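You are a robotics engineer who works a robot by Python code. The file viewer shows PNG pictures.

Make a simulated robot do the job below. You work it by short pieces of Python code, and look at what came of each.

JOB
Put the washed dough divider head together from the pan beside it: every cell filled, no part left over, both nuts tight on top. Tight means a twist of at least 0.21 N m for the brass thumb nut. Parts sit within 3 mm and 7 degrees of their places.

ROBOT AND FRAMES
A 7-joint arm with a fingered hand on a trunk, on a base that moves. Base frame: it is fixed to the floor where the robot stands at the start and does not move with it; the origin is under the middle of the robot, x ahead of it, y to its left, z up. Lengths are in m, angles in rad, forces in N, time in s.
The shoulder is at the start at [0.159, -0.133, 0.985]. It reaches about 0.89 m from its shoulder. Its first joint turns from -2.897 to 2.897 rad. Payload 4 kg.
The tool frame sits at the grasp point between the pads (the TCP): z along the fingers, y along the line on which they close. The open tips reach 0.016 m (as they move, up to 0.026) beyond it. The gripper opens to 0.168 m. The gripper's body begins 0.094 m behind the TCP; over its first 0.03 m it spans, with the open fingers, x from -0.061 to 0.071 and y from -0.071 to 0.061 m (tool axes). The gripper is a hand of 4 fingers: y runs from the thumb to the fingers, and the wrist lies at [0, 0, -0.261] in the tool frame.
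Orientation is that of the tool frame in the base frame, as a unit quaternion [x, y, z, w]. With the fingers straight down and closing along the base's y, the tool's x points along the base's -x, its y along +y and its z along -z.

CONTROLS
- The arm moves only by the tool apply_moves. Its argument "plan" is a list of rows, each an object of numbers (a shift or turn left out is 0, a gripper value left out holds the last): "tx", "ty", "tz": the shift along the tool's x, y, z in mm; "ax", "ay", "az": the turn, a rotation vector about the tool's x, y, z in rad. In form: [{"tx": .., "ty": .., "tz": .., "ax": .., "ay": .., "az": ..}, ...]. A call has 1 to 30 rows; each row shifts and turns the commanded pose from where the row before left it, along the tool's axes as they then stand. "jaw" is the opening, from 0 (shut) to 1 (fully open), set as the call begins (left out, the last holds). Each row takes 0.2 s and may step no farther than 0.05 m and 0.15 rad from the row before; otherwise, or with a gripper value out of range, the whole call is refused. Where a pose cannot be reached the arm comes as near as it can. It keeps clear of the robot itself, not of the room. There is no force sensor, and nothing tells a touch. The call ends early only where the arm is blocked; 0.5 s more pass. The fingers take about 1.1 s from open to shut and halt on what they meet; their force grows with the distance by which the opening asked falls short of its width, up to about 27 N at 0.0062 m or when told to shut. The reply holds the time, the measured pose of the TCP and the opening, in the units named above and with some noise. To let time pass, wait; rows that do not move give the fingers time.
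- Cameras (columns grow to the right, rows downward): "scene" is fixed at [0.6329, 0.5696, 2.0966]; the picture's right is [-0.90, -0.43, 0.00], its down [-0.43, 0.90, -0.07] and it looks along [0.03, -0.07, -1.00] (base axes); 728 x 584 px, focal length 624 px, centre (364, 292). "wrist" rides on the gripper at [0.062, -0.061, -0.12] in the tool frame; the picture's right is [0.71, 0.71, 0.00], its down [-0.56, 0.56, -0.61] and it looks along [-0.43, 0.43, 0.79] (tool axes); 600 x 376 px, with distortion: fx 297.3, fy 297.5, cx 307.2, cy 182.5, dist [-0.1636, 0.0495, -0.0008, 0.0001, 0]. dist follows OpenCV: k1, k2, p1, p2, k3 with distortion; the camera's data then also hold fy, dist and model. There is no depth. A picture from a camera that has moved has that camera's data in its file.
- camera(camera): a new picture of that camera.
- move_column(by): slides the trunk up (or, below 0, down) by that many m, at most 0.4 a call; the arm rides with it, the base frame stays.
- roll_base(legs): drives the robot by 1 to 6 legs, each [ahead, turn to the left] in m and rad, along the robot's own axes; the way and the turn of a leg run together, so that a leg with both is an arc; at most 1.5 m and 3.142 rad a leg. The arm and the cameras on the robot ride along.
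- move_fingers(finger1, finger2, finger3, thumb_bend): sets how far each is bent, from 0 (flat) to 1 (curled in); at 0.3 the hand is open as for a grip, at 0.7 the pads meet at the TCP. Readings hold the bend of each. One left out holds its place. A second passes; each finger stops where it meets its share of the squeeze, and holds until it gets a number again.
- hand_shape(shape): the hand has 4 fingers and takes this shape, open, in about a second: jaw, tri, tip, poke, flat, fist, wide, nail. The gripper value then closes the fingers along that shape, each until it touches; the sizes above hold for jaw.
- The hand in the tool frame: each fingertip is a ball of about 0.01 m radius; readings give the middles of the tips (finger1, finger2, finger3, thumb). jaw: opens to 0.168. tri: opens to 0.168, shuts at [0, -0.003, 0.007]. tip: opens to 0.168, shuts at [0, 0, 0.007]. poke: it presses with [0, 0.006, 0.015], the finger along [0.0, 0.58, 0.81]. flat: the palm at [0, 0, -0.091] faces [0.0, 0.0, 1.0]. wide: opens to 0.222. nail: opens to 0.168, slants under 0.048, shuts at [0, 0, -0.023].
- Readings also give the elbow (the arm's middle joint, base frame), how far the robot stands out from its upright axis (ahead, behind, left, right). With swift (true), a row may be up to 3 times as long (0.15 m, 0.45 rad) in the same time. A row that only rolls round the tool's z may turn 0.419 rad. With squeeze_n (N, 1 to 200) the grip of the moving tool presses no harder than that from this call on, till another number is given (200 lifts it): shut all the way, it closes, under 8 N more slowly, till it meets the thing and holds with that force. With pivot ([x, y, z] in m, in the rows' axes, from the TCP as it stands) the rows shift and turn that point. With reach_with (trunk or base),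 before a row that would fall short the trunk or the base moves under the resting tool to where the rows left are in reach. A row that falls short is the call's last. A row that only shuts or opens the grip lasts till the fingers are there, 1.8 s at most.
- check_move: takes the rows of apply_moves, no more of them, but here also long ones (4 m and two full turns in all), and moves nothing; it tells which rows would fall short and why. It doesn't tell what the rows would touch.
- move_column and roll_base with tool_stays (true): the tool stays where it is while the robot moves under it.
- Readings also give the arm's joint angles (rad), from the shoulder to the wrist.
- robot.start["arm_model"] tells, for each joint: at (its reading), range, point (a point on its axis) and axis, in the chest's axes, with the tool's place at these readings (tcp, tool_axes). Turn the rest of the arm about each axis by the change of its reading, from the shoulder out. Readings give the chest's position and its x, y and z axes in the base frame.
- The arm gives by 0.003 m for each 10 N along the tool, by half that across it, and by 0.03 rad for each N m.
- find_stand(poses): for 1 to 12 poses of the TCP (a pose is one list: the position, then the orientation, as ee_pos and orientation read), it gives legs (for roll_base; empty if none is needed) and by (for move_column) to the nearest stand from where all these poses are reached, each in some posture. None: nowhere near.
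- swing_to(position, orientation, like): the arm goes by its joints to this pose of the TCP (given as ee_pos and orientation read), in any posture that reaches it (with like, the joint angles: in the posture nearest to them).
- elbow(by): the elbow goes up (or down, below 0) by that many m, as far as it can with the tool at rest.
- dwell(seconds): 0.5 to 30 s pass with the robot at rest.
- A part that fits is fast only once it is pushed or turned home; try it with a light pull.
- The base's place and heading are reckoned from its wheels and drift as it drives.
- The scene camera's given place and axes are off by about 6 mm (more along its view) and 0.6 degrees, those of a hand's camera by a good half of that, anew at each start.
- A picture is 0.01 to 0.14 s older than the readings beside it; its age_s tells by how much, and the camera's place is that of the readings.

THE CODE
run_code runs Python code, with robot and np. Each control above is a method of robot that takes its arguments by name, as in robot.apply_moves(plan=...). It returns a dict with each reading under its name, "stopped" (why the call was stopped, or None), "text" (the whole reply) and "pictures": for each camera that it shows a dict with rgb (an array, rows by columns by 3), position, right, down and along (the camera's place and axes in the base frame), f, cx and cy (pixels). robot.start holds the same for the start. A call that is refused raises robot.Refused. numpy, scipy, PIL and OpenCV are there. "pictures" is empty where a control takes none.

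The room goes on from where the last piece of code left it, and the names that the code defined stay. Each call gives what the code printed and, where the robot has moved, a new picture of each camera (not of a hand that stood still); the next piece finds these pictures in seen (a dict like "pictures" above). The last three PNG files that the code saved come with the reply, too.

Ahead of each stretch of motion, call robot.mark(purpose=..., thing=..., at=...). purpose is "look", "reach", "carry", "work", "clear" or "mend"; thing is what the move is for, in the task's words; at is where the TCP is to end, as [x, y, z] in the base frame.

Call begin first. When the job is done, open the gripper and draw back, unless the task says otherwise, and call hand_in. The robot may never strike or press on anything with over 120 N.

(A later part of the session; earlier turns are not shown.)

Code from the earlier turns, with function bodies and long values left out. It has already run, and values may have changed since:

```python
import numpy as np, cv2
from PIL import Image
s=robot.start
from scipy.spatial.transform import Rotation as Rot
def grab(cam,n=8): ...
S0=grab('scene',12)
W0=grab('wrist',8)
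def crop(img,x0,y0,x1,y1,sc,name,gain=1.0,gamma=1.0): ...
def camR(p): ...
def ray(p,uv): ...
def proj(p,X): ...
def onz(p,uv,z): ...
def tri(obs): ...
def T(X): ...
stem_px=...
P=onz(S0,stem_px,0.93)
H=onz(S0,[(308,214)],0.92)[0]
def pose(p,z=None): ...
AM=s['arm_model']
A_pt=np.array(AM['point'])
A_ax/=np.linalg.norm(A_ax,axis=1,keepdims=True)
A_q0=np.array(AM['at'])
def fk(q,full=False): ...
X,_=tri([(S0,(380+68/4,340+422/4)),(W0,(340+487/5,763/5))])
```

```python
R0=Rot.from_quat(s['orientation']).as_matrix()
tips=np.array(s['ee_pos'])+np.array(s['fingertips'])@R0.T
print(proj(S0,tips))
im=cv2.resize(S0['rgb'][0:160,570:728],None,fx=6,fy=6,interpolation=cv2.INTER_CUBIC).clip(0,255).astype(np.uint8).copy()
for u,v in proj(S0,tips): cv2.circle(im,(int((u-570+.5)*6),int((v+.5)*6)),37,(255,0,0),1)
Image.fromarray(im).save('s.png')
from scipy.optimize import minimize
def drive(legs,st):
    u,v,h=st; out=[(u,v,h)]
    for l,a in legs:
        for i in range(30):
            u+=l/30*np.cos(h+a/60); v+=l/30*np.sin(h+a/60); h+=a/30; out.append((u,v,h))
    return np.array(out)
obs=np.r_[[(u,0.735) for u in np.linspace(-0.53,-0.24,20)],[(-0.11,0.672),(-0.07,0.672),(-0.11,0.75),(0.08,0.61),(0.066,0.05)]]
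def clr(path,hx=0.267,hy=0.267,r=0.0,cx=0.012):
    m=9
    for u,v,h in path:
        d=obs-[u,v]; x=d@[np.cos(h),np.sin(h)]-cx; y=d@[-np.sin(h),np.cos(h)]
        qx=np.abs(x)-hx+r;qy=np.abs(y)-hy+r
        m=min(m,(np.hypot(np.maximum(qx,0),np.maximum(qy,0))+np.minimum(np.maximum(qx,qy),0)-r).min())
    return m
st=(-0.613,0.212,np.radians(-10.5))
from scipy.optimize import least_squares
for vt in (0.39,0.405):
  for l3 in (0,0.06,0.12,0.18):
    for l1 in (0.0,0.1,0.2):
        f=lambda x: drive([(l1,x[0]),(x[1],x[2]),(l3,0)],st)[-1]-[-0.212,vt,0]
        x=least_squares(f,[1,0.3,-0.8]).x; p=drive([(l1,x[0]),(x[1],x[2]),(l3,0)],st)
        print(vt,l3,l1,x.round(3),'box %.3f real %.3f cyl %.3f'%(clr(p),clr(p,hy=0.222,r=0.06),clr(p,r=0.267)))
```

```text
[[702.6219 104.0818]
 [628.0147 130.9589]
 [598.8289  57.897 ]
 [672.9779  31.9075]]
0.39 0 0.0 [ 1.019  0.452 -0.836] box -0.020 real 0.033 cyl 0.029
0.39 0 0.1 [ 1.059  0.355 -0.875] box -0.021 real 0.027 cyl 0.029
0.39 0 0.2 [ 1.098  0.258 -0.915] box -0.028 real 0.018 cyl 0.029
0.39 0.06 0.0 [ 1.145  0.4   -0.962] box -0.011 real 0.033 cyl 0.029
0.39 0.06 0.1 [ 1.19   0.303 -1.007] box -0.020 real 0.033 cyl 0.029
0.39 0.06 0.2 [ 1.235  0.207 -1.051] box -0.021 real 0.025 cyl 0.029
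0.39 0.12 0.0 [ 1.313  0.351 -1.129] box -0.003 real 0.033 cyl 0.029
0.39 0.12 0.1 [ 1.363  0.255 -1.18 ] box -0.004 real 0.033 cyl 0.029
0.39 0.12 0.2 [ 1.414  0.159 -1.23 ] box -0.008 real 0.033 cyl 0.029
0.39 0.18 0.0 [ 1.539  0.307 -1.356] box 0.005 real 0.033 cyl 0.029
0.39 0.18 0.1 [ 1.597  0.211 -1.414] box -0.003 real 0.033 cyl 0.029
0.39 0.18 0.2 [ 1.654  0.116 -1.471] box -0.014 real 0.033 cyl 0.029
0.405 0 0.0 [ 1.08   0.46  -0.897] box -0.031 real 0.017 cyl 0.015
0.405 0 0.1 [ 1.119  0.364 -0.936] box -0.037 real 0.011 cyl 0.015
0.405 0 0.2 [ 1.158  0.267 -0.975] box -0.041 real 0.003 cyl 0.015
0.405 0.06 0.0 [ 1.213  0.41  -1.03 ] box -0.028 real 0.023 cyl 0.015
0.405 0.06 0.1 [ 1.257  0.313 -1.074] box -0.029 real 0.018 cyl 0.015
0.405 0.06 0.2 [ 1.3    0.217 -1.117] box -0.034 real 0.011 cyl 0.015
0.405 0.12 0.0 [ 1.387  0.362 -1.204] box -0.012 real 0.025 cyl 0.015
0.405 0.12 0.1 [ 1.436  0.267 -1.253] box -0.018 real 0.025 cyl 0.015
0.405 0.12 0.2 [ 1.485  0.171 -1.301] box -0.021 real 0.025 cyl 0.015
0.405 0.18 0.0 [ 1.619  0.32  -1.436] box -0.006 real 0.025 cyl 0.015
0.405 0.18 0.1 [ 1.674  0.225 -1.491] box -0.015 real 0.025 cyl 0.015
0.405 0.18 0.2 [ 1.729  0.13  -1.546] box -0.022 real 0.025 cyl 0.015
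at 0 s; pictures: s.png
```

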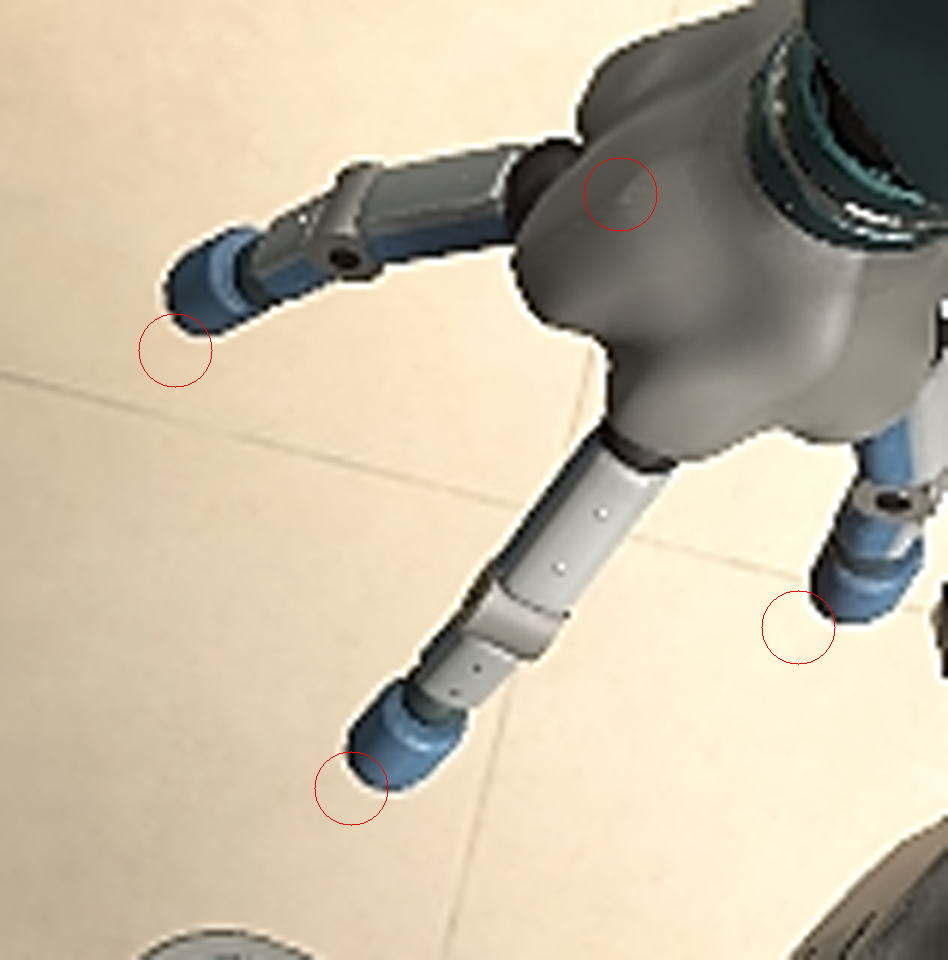

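```python
def adj(p,d):
    q=dict(p); R=Rot.from_rotvec(d[3:6]).as_matrix()@camR(p)
    q['position']=np.array(p['position'])+d[:3]; q['right'],q['down'],q['along']=R.T
    return q
pairs={'corner':((500.5,41.8),(158,149.5)),'lug1':((220+706/6,115+133/6),(180+508/8,270+302/8)),'lug2':((220+610/6,115+107/6),(180+452/8,270+352/8)),
'stud':((220+643/6,115+168/6),(180+528/8,270+347/8)),'disp':((679,215.5),(516,3)),'ctop':((683.5,265),(587,50)),'cbot':((665.5,268),(542,37)),'dend':((500+718/4,942/4),(340+1003/5,110/5)),
'dots':((500+205/4,1100/4),(340+275/5,64/5)),'brush':((380+175/4,340+92/4),(340+290/5,575/5)),'brush2':((380+68/4,340+422/4),(340+487/5,763/5)),'binrim':((380+835/4,340+348/4),(340+975/5,322/5))}
tipobs=np.array([(570+850/6,583/6),(570+388/6,750/6),(570+200/6,297/6)])
def res(x):
    Sc=adj(S0,x[:6]);Wc=adj(W0,x[6:12]);r=[x[:3]/0.006,x[3:6]/0.008,x[6:9]/0.003,x[9:12]/0.004]
    r.append((proj(Sc,tips[:3])-tipobs).ravel()/1.0)
    for a,b in pairs.values():
        X,_=tri([(Sc,a),(Wc,b)]); r.append((proj(Sc,X)[0]-a)/1.0); r.append((proj(Wc,X)[0]-b)/1.0)
    return np.concatenate(r)
o=least_squares(res,np.zeros(12),loss='soft_l1',x_scale=0.01);print(o.x,o.cost)
Sc=adj(S0,o.x[:6]);Wc=adj(W0,o.x[6:])
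PT={}
for k,(a,b) in pairs.items(): PT[k],e=tri([(Sc,a),(Wc,b)]); print(k,PT[k],e)
ZT=PT['corner'][2]
c0,c1=onz(Sc,[(500.5,41.8),(371,540)],ZT)
ev=(c1-c0)/np.linalg.norm(c1-c0); eu=np.array([ev[1],-ev[0],0]); print(c0,c1,eu,np.degrees(np.arctan2(eu[1],eu[0])))
print('robot',T(np.array([0,0,0.])))
for k in ('brush','brush2','binrim'): print(k,T(PT[k]))
print('wall floor',T(onz(Sc,[(392,468),(637,534)],0)))
print('stems',T(onz(Sc,stem_px,ZT+0.065))[[0,3,12,15]])
print('head',T(onz(Sc,[(308,214)],ZT+0.05)))
print('dustpan',T(onz(Wc,[(358,129),(335,168)],0.02)))
```

```text
[ 0.0009 -0.0024 -0.0071  0.0096 -0.0038 -0.005   0.0006 -0.0015  0.0008 -0.0015 -0.0005  0.0017] 5.958155238042634
corner [ 0.643  -0.0811  0.8606] [array([0.1, 0.5]), array([-0.8,  0. ])]
lug1 [0.851  0.2466 0.8997] [array([0.1, 0.1]), array([-0.1,  0. ])]
lug2 [0.8831 0.2518 0.9013] [array([-0. , -0.3]), array([ 0.2, -0.1])]
stud [0.865  0.2652 0.9007] [array([-0.1, -0.4]), array([ 0.3, -0.1])]
disp [0.181  0.0976 0.8751] [array([0.5, 0.1]), array([-0.7,  0.6])]
ctop [0.1446 0.1908 0.8975] [array([ 0.1, -0. ]), array([-0. ,  0.1])]
cbot [0.1461 0.1889 0.824 ] [array([-0.4, -0.2]), array([ 0.8, -0.4])]
dend [0.1668 0.1348 0.8781] [array([-0.1, -0.1]), array([ 0.2, -0. ])]
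dots [0.222  0.182  0.2625] [array([0.2, 0.1]), array([-0.2,  0.1])]
brush [0.4329 0.5754 0.0633] [array([0.2, 0.1]), array([-0.1,  0.1])]
brush2 [0.403  0.8466 0.0901] [array([0.2, 0.2]), array([-0.1,  0.1])]
binrim [-0.0036  0.5406  0.394 ] [array([-0.4, -0.2]), array([ 0.5, -0.2])]
[ 0.6435 -0.0821  0.8606] [0.462  0.9226 0.8606] [0.9841 0.1778 0.    ] 10.240197645810623
robot [[-0.6186  0.1952  0.    ]]
brush [[-0.0904  0.6845  0.0633]]
brush2 [[-0.0715  0.9567  0.0901]]
binrim [[-0.5261  0.7279  0.394 ]]
wall floor [[-0.0814  1.0456  0.    ]
 [-0.9071  1.043   0.    ]]
stems [[0.5185 0.6941 0.9256]
 [0.3266 0.6942 0.9256]
 [0.5182 0.9561 0.9256]
 [0.3278 0.9557 0.9256]]
head [[0.2772 0.4488 0.9106]]
dustpan [[0.076  0.6075 0.02  ]
 [0.3072 0.6552 0.02  ]]
at 0 s; pictures: none, as the robot has not moved
```

```python
st=(-0.6186,0.1952,np.radians(-10.24))
f=lambda x: drive([(0,x[0]),(x[1],x[2]),(0.10,0)],st)[-1]-[-0.212,0.40,0]
x=least_squares(f,[1,0.3,-0.8]).x; p=drive([(0,x[0]),(x[1],x[2]),(0.10,0)],st)
print(x,'box %.3f real %.3f cyl %.3f'%(clr(p),clr(p,hy=0.222,r=0.06),clr(p,r=0.267)))
def B(u,v,z): return np.array([c0[0]+eu[0]*u+ev[0]*v,c0[1]+eu[1]*u+ev[1]*v,z])
robot.mark(purpose='reach',thing='dough divider head and pan',at=B(0.176,0.383,1.142).round(3).tolist())
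r=robot.move_column(by=0.04); print(r['text'])
r=robot.roll_base(legs=[[0.0,float(x[0])],[float(x[1]),float(x[2])]]); print(r['text']); print(r.keys())
```

```text
[ 1.3565  0.3909 -1.1778] box -0.013 real 0.027 cyl 0.020
time: 1.1
ee_pos: [0.3877, -0.018, 1.1428]
orientation: [0.0, 1.0, 0.0, 0.0]
gripper_width: 0.1678
shape: jaw
bend: [0.3, 0.3, 0.3, 0.3]
fingertips: [[0.0926, -0.0007, 0.0065], [0.0001, 0.0931, 0.0076], [-0.0933, 0.0002, 0.0079], [-0.0001, -0.0933, 0.0073]]
joint angles: [0.925, -1.194, -0.201, 1.772, -0.733, 1.571, -0.571]
elbow: [0.1439, -0.1368, 1.3688]
trunk travel left (down, up): [-0.589, 0.001]
robot x, y, heading: [0.0005, 0.0037, -0.001]
stands out: [0.493, 0.255, 0.267, 0.267]
chest position: [-0.0003, -0.0005, 1.1049]
chest axes: [[1.0, 0.0, 0.0], [0.0, 1.0, 0.0001], [0.0, -0.0001, 1.0]]
time: 8.1
ee_pos: [0.6536, 0.3021, 1.1444]
orientation: [-0.085, 0.996, 0.0, 0.0]
gripper_width: 0.1678
shape: jaw
bend: [0.3, 0.3, 0.3, 0.3]
fingertips: [[0.0926, -0.0007, 0.0065], [0.0001, 0.0931, 0.0076], [-0.0933, 0.0002, 0.0079], [-0.0001, -0.0933, 0.0073]]
joint angles: [0.939, -1.208, -0.192, 1.763, -0.737, 1.571, -0.565]
elbow: [0.4313, 0.1421, 1.3696]
trunk travel left (down, up): [-0.588, 0.002]
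robot x, y, heading: [0.266, 0.2519, 0.171]
stands out: [0.493, 0.264, 0.267, 0.267]
chest position: [0.2676, 0.252, 1.1042]
chest axes: [[0.9856, 0.1694, -0.0001], [-0.1694, 0.9856, 0.0], [0.0001, 0.0, 1.0]]
cut short: leg 2
dict_keys(['stopped', 'text', 'time', 'ee_pos', 'orientation', 'gripper_width', 'shape', 'bend', 'fingertips', 'joint angles', 'elbow', 'trunk travel left (down, up)', 'robot x, y, heading', 'stands out', 'chest position', 'chest axes', 'cut short', 'pictures'])
at 8 s; pictures: scene, wrist
```

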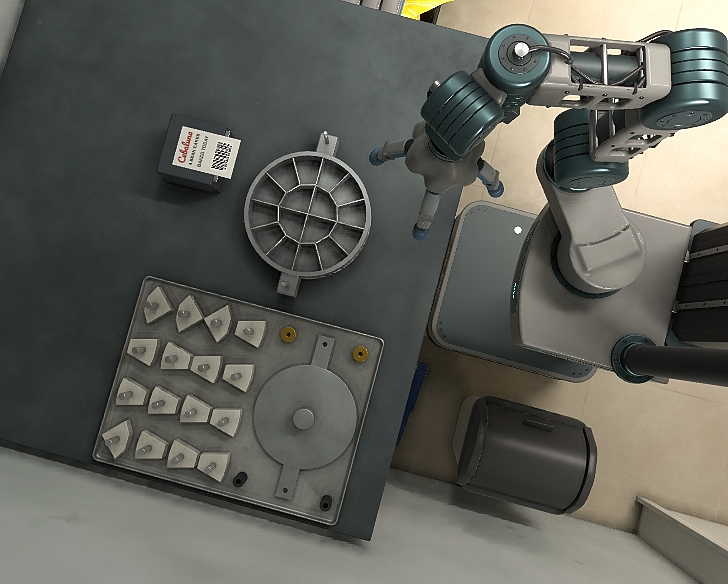

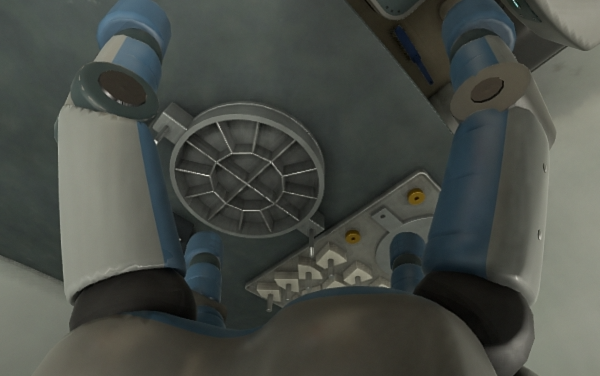

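```python
print(r['stopped'],r['cut short'])
r1=r
S1=grab('scene',10);W1=grab('wrist',8)
d=np.abs(S1['rgb']-S0['rgb']).max(2)
crop(np.dstack([d]*3),380,300,728,584,3,'d.png',gain=4)
crop(S1['rgb'],370,180,728,470,4,'s.png',gamma=0.8)
crop(W1['rgb'],130,0,480,330,4,'w.png',gamma=0.75)
print(T(np.array([0.266,0.2519,0])))
```

```text
None leg 2
[[-0.3121  0.3958  0.    ]]
at 8 s; pictures: d.png, s.png, w.png
```

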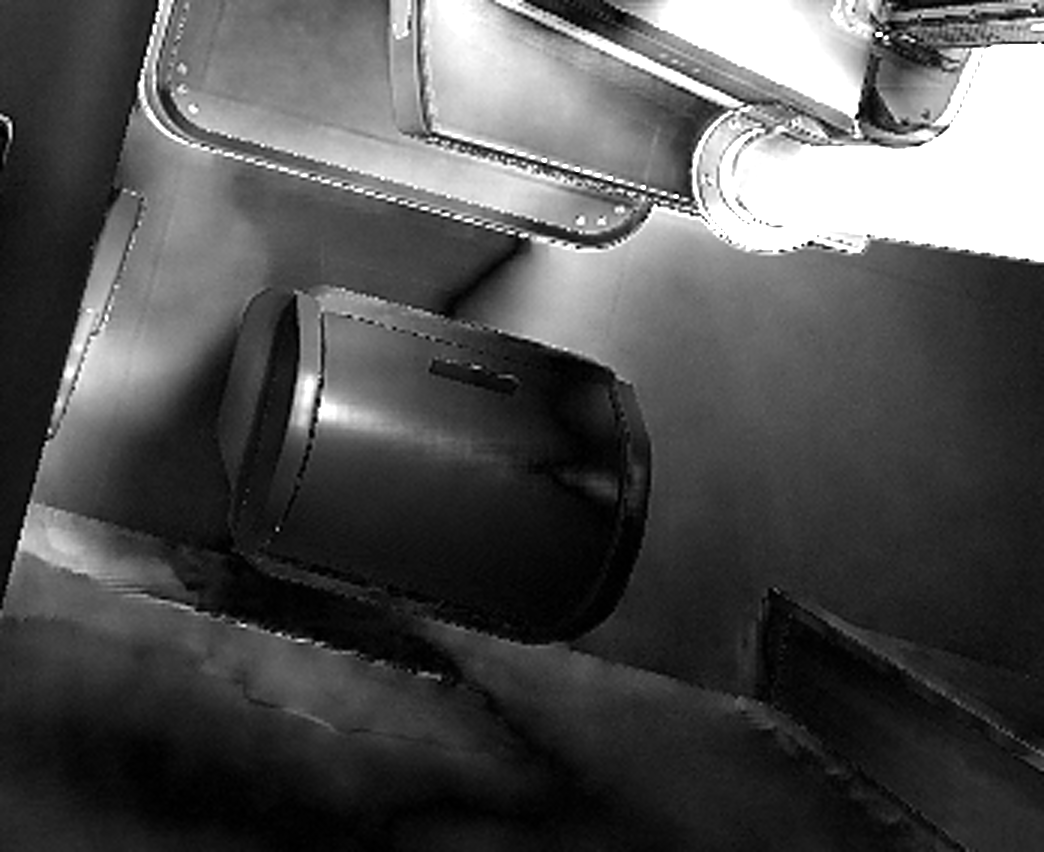

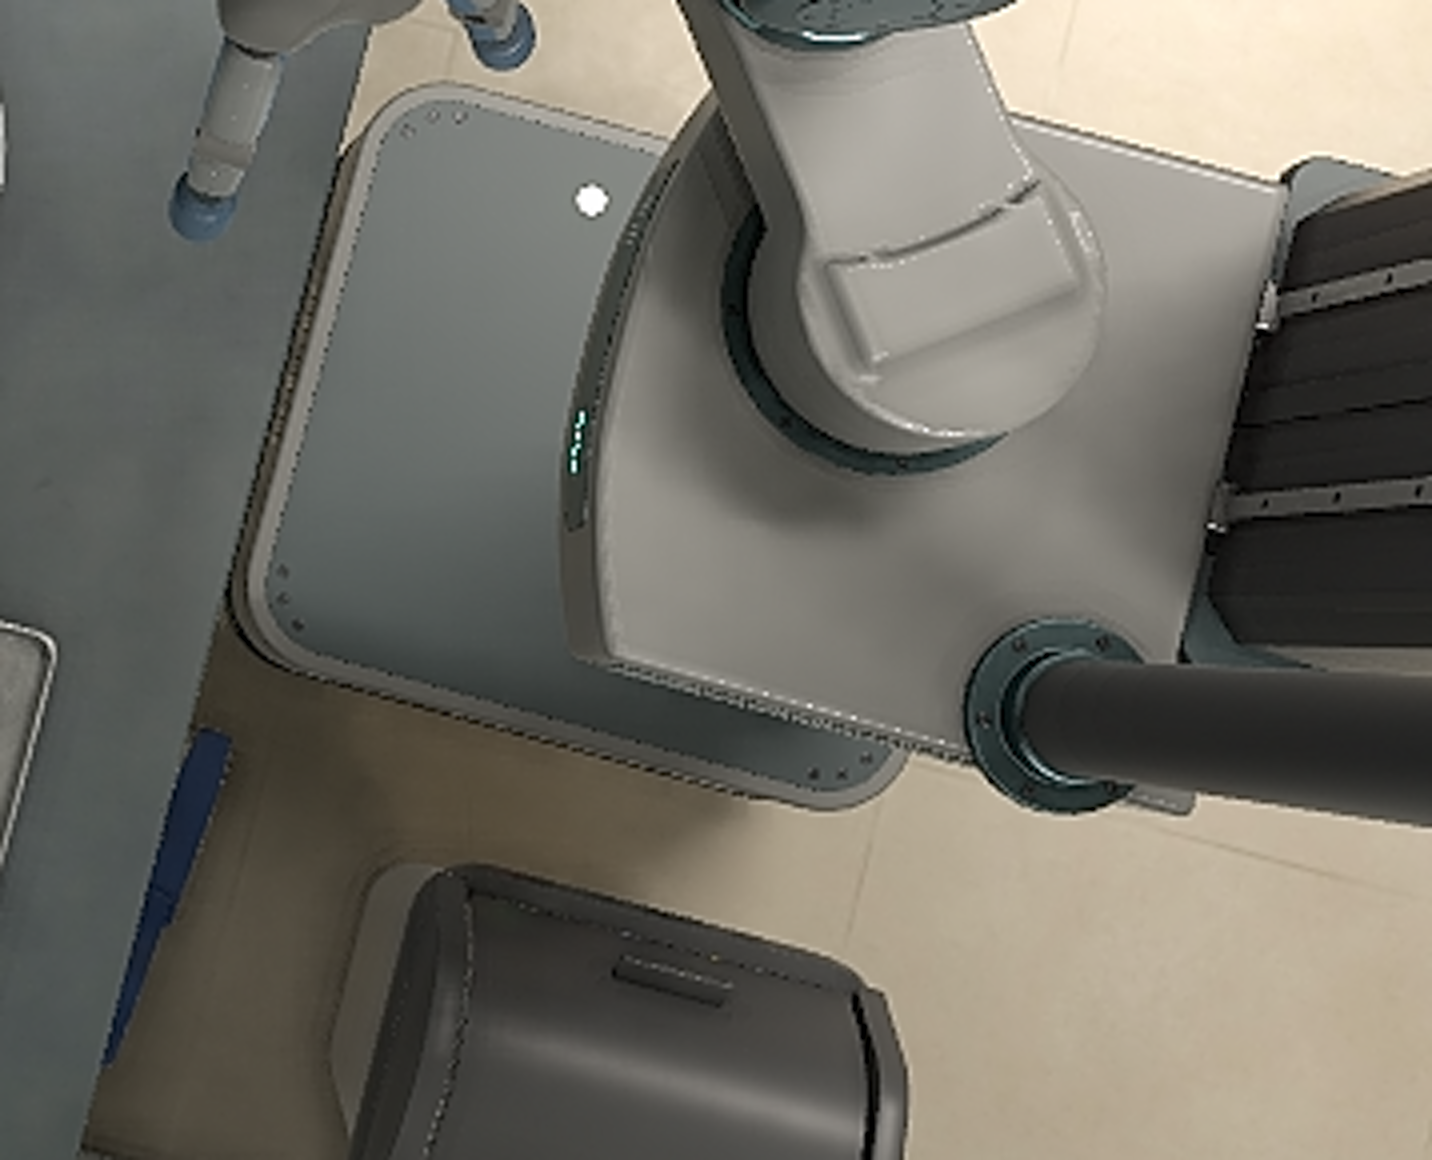

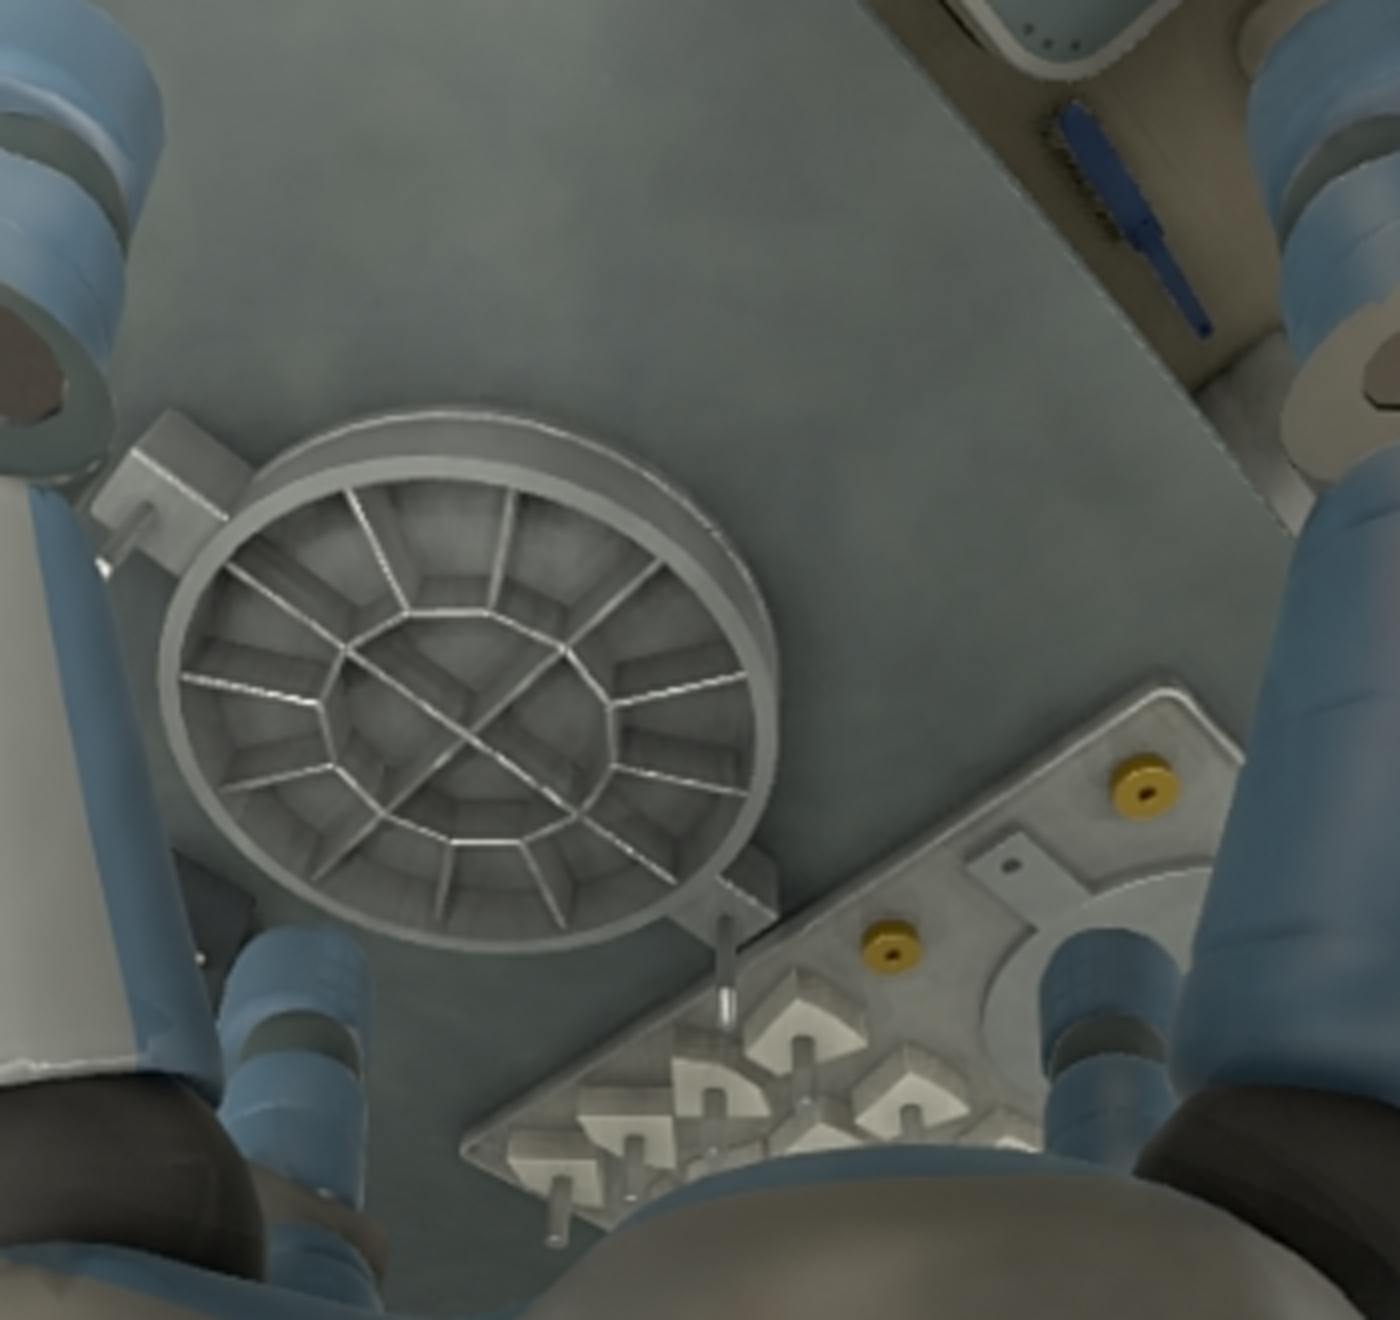

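```python
def like(p,q):
    d=dict(p); d['rgb']=q['rgb']; return d
zp=lambda pts,x0,y0,sc: np.array(pts)/sc+[x0,y0]
print('chest low',T(onz(Sc,zp([(560,480),(572,360),(600,255),(640,190),(570,650)],370,180,4),0.864)))
print('chest top',T(onz(Sc,zp([(597,480),(612,360),(640,255),(680,170),(610,655)],370,180,4),0.937)))
print('base left',T(onz(Sc,zp([(300,675),(560,745),(810,808)],370,180,4),0.26)))
print('base left low',T(onz(Sc,zp([(270,668),(560,748)],370,180,4),0.06)))
print('base right',T(onz(Sc,zp([(460,84),(660,138)],370,180,4),0.26)))
print('base front',T(onz(Sc,zp([(246,560),(350,170)],370,180,4),0.26)))
print('brush',T(onz(Sc,zp([(200,730),(230,735)],370,180,4),0.06)))
print('table edge',T(onz(Sc,zp([(365,60),(200,690)],370,180,4),ZT)))
```

```text
chest low [[-0.1451  0.5041  0.864 ]
 [-0.1364  0.4451  0.864 ]
 [-0.1371  0.391   0.864 ]
 [-0.1484  0.3544  0.864 ]
 [-0.17    0.5836  0.864 ]]
chest top [[-0.1466  0.5078  0.937 ]
 [-0.1398  0.452   0.937 ]
 [-0.1406  0.4011  0.937 ]
 [-0.1489  0.3576  0.937 ]
 [-0.1718  0.5845  0.937 ]]
base left [[-0.1202  0.6239  0.26  ]
 [-0.3156  0.6242  0.26  ]
 [-0.5018  0.6216  0.26  ]]
base left low [[-0.1201  0.6228  0.06  ]
 [-0.3623  0.6248  0.06  ]]
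base right [[-0.1259  0.1705  0.26  ]
 [-0.2786  0.1718  0.26  ]]
base front [[-0.0611  0.5528  0.26  ]
 [-0.0631  0.2538  0.26  ]]
brush [[-0.0779  0.6858  0.06  ]
 [-0.1024  0.6834  0.06  ]]
table edge [[-0.0011  0.3252  0.8606]
 [-0.0005  0.6491  0.8606]]
at 8 s; pictures: none, as the robot has not moved
```

```python
r=robot.roll_base(legs=[[0.118,0.0]]); print(r['text']); r2=r
S2=grab('scene',10);W2=grab('wrist',8)
crop(S2['rgb'],330,180,690,470,4,'s.png',gamma=0.8)
crop(W2['rgb'],130,0,480,330,4,'w.png',gamma=0.75)
```

```text
time: 9.8
ee_pos: [0.7712, 0.3205, 1.1442]
orientation: [-0.086, 0.996, 0.0, 0.0]
gripper_width: 0.1678
shape: jaw
bend: [0.3, 0.3, 0.3, 0.3]
fingertips: [[0.0926, -0.0007, 0.0065], [0.0001, 0.0931, 0.0076], [-0.0933, 0.0002, 0.0079], [-0.0001, -0.0933, 0.0073]]
joint angles: [0.939, -1.208, -0.192, 1.763, -0.737, 1.571, -0.565]
elbow: [0.5483, 0.1578, 1.3712]
trunk travel left (down, up): [-0.588, 0.002]
robot x, y, heading: [0.3866, 0.2696, 0.171]
stands out: [0.493, 0.262, 0.267, 0.267]
chest position: [0.3858, 0.2719, 1.1047]
chest axes: [[0.9851, 0.1722, 0.0], [-0.1722, 0.9851, 0.0001], [0.0001, 0.0, 1.0]]
at 10 s; pictures: scene, wrist, s.png, w.png
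```

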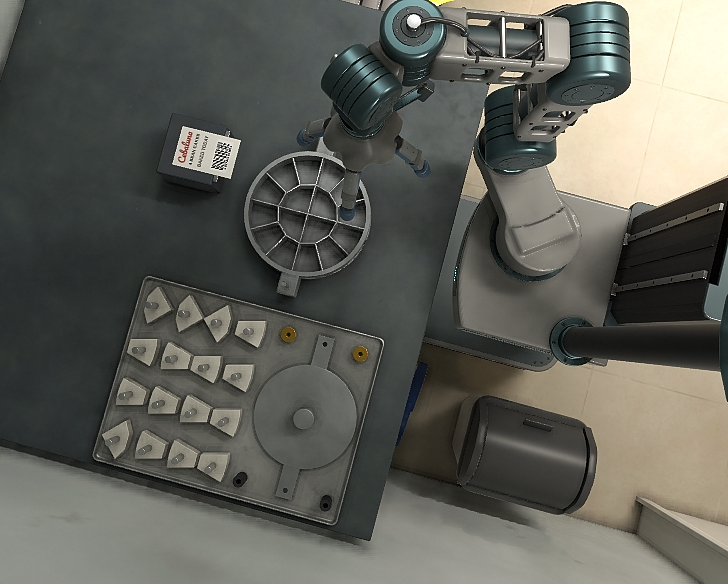

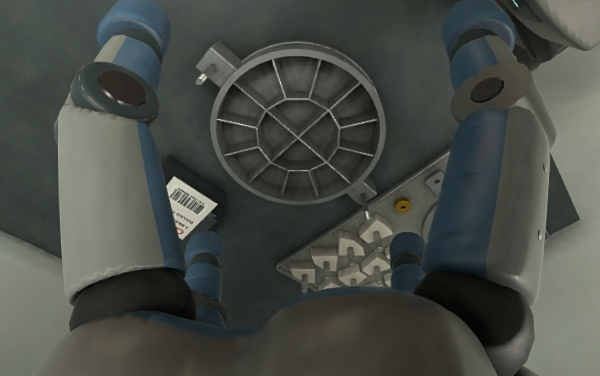

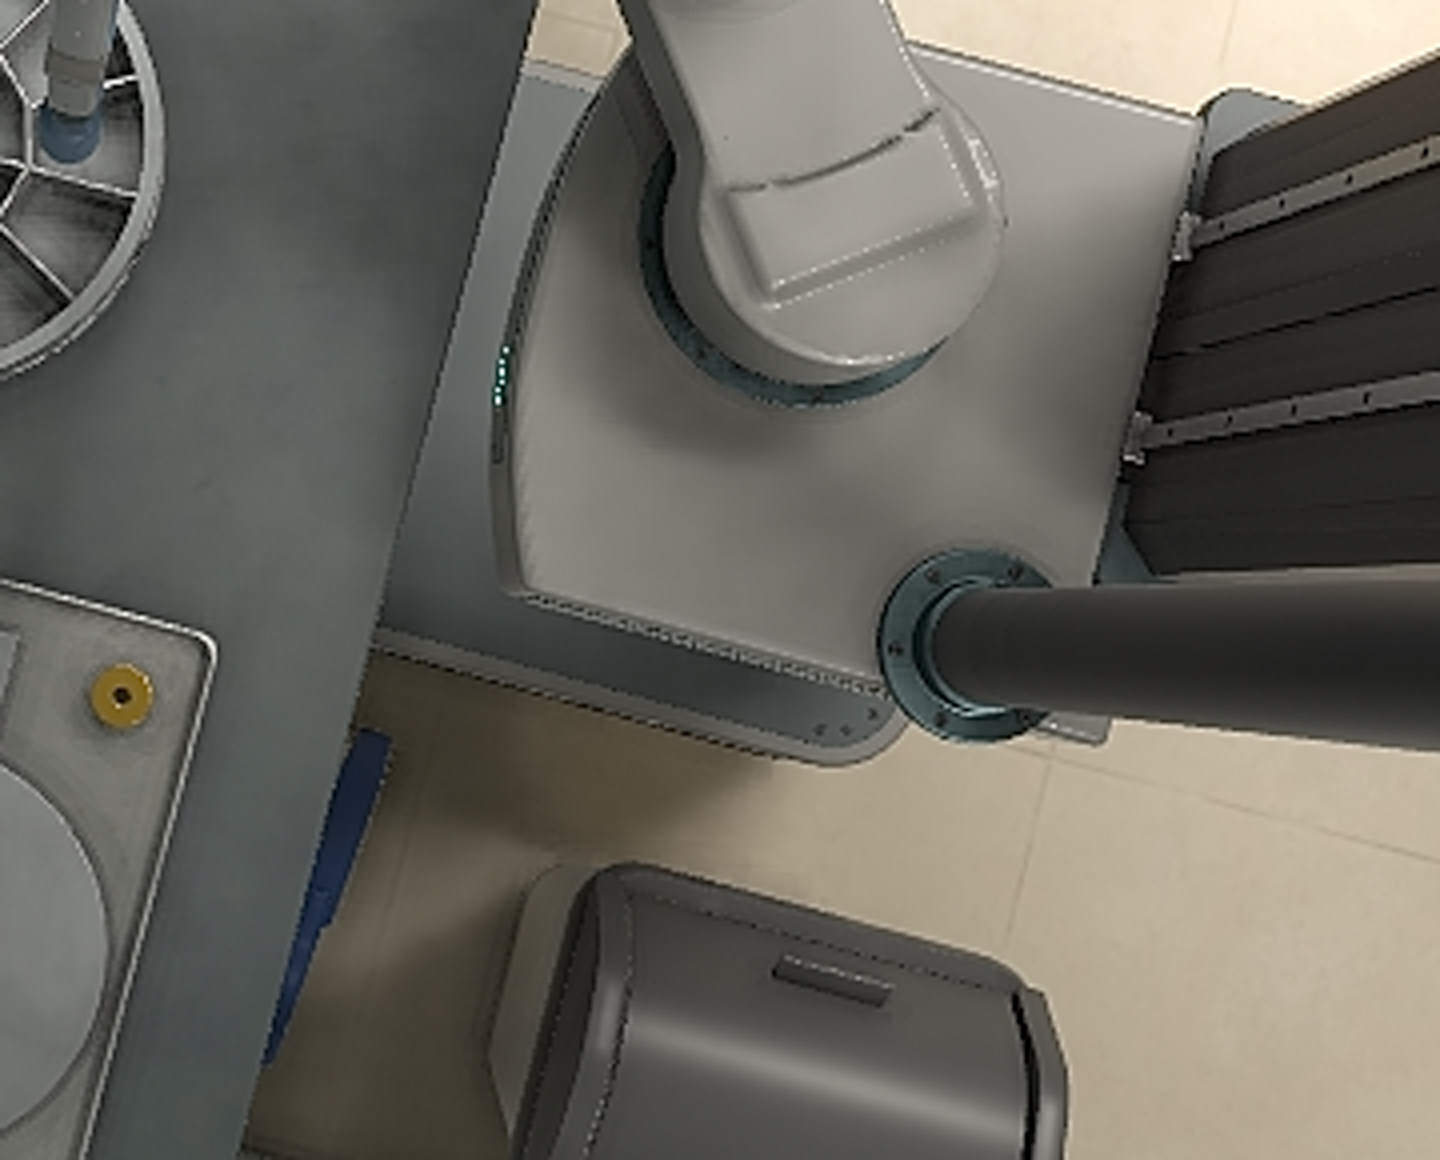

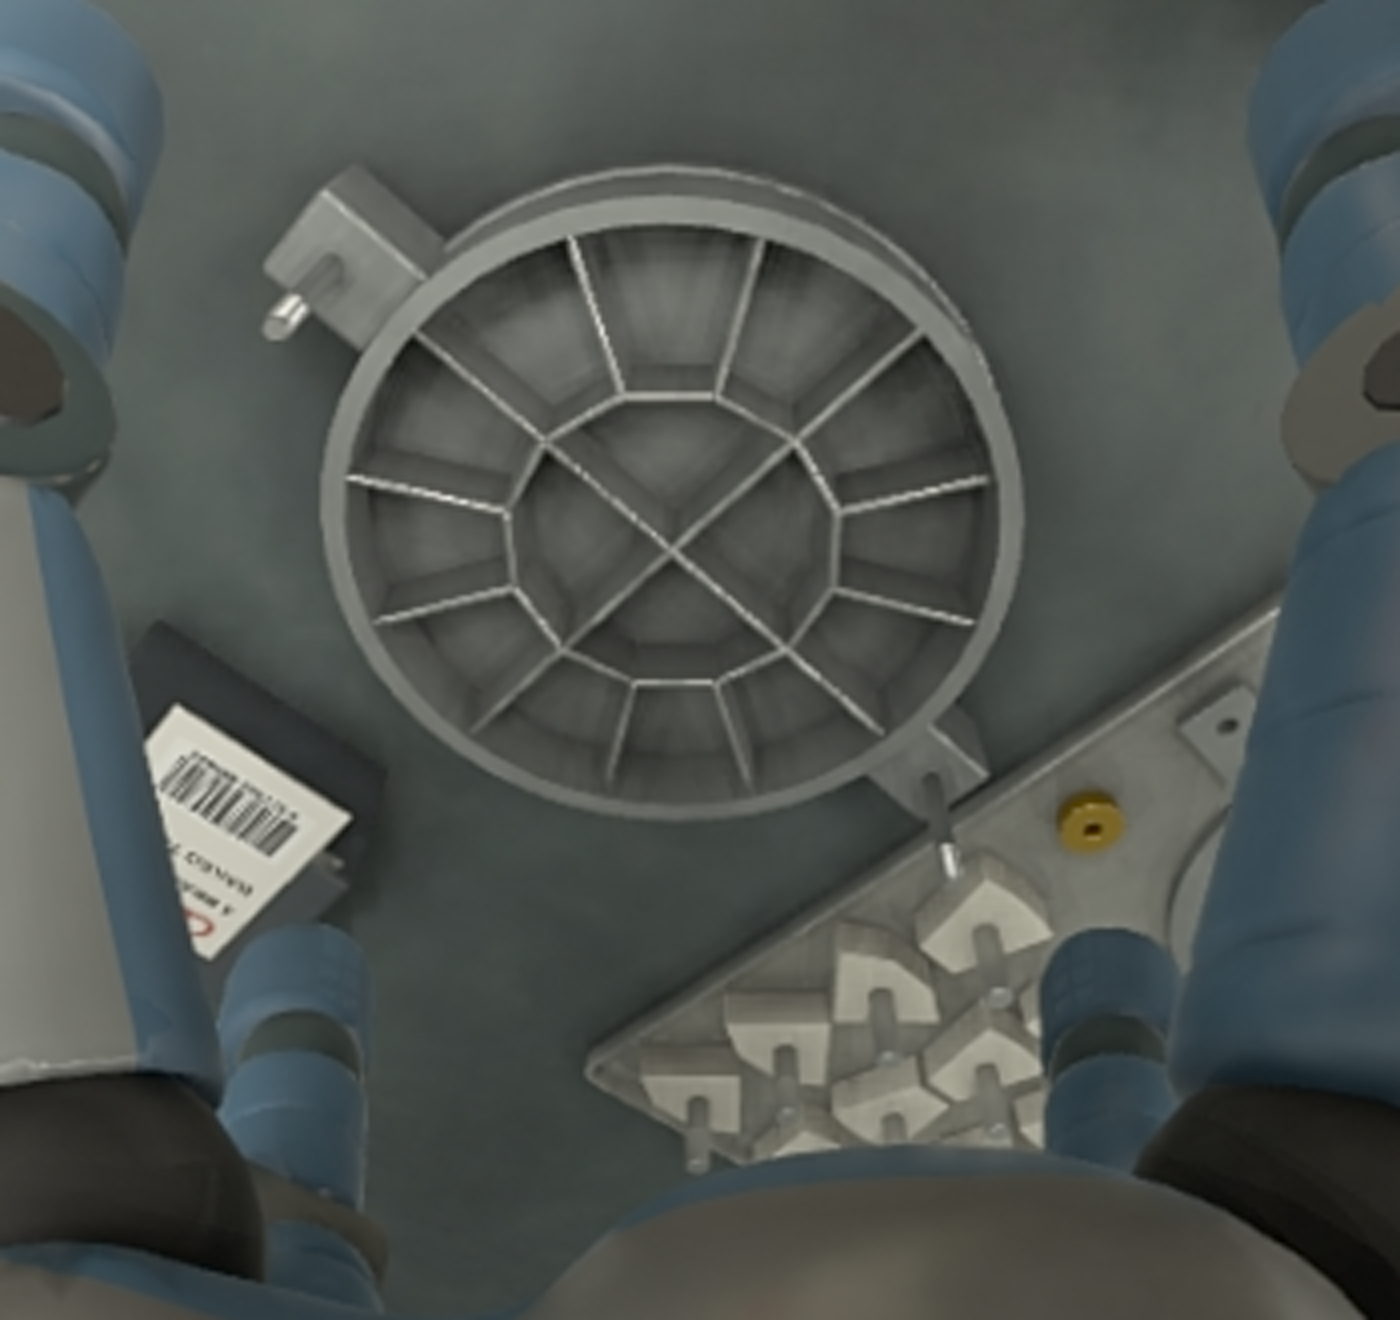

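```python
Rm0=camR(W0); Rt0=Rot.from_quat(s['orientation']).as_matrix()
print('mount',Rt0.T@(W0['position']-np.array(s['ee_pos'])),'\n',(Rt0.T@Rm0).T)
print(W2['position'],camR(W2).T, r2['orientation'], type(r2['orientation'][0]))
crop(W2['rgb'],265,195,405,300,10,'w.png',gamma=0.8)
crop(S0['rgb'],120,275,280,400,9,'s.png',gamma=0.9)
crop(W1['rgb'],235,225,405,320,8,'w1.png',gamma=0.8)
```

```text
mount [ 0.0605 -0.0613 -0.1219] 
 [[ 0.7071  0.7072 -0.0007]
 [-0.5576  0.557  -0.6153]
 [-0.4347  0.4356  0.7882]]
[0.7218 0.2489 1.2641] [[-0.8175  0.576   0.0007]
 [ 0.4547  0.6445  0.6148]
 [ 0.3535  0.5028 -0.7888]] [-0.086, 0.996, 0.0, 0.0] <class 'float'>
at 10 s; pictures: w.png, s.png, w1.png
```

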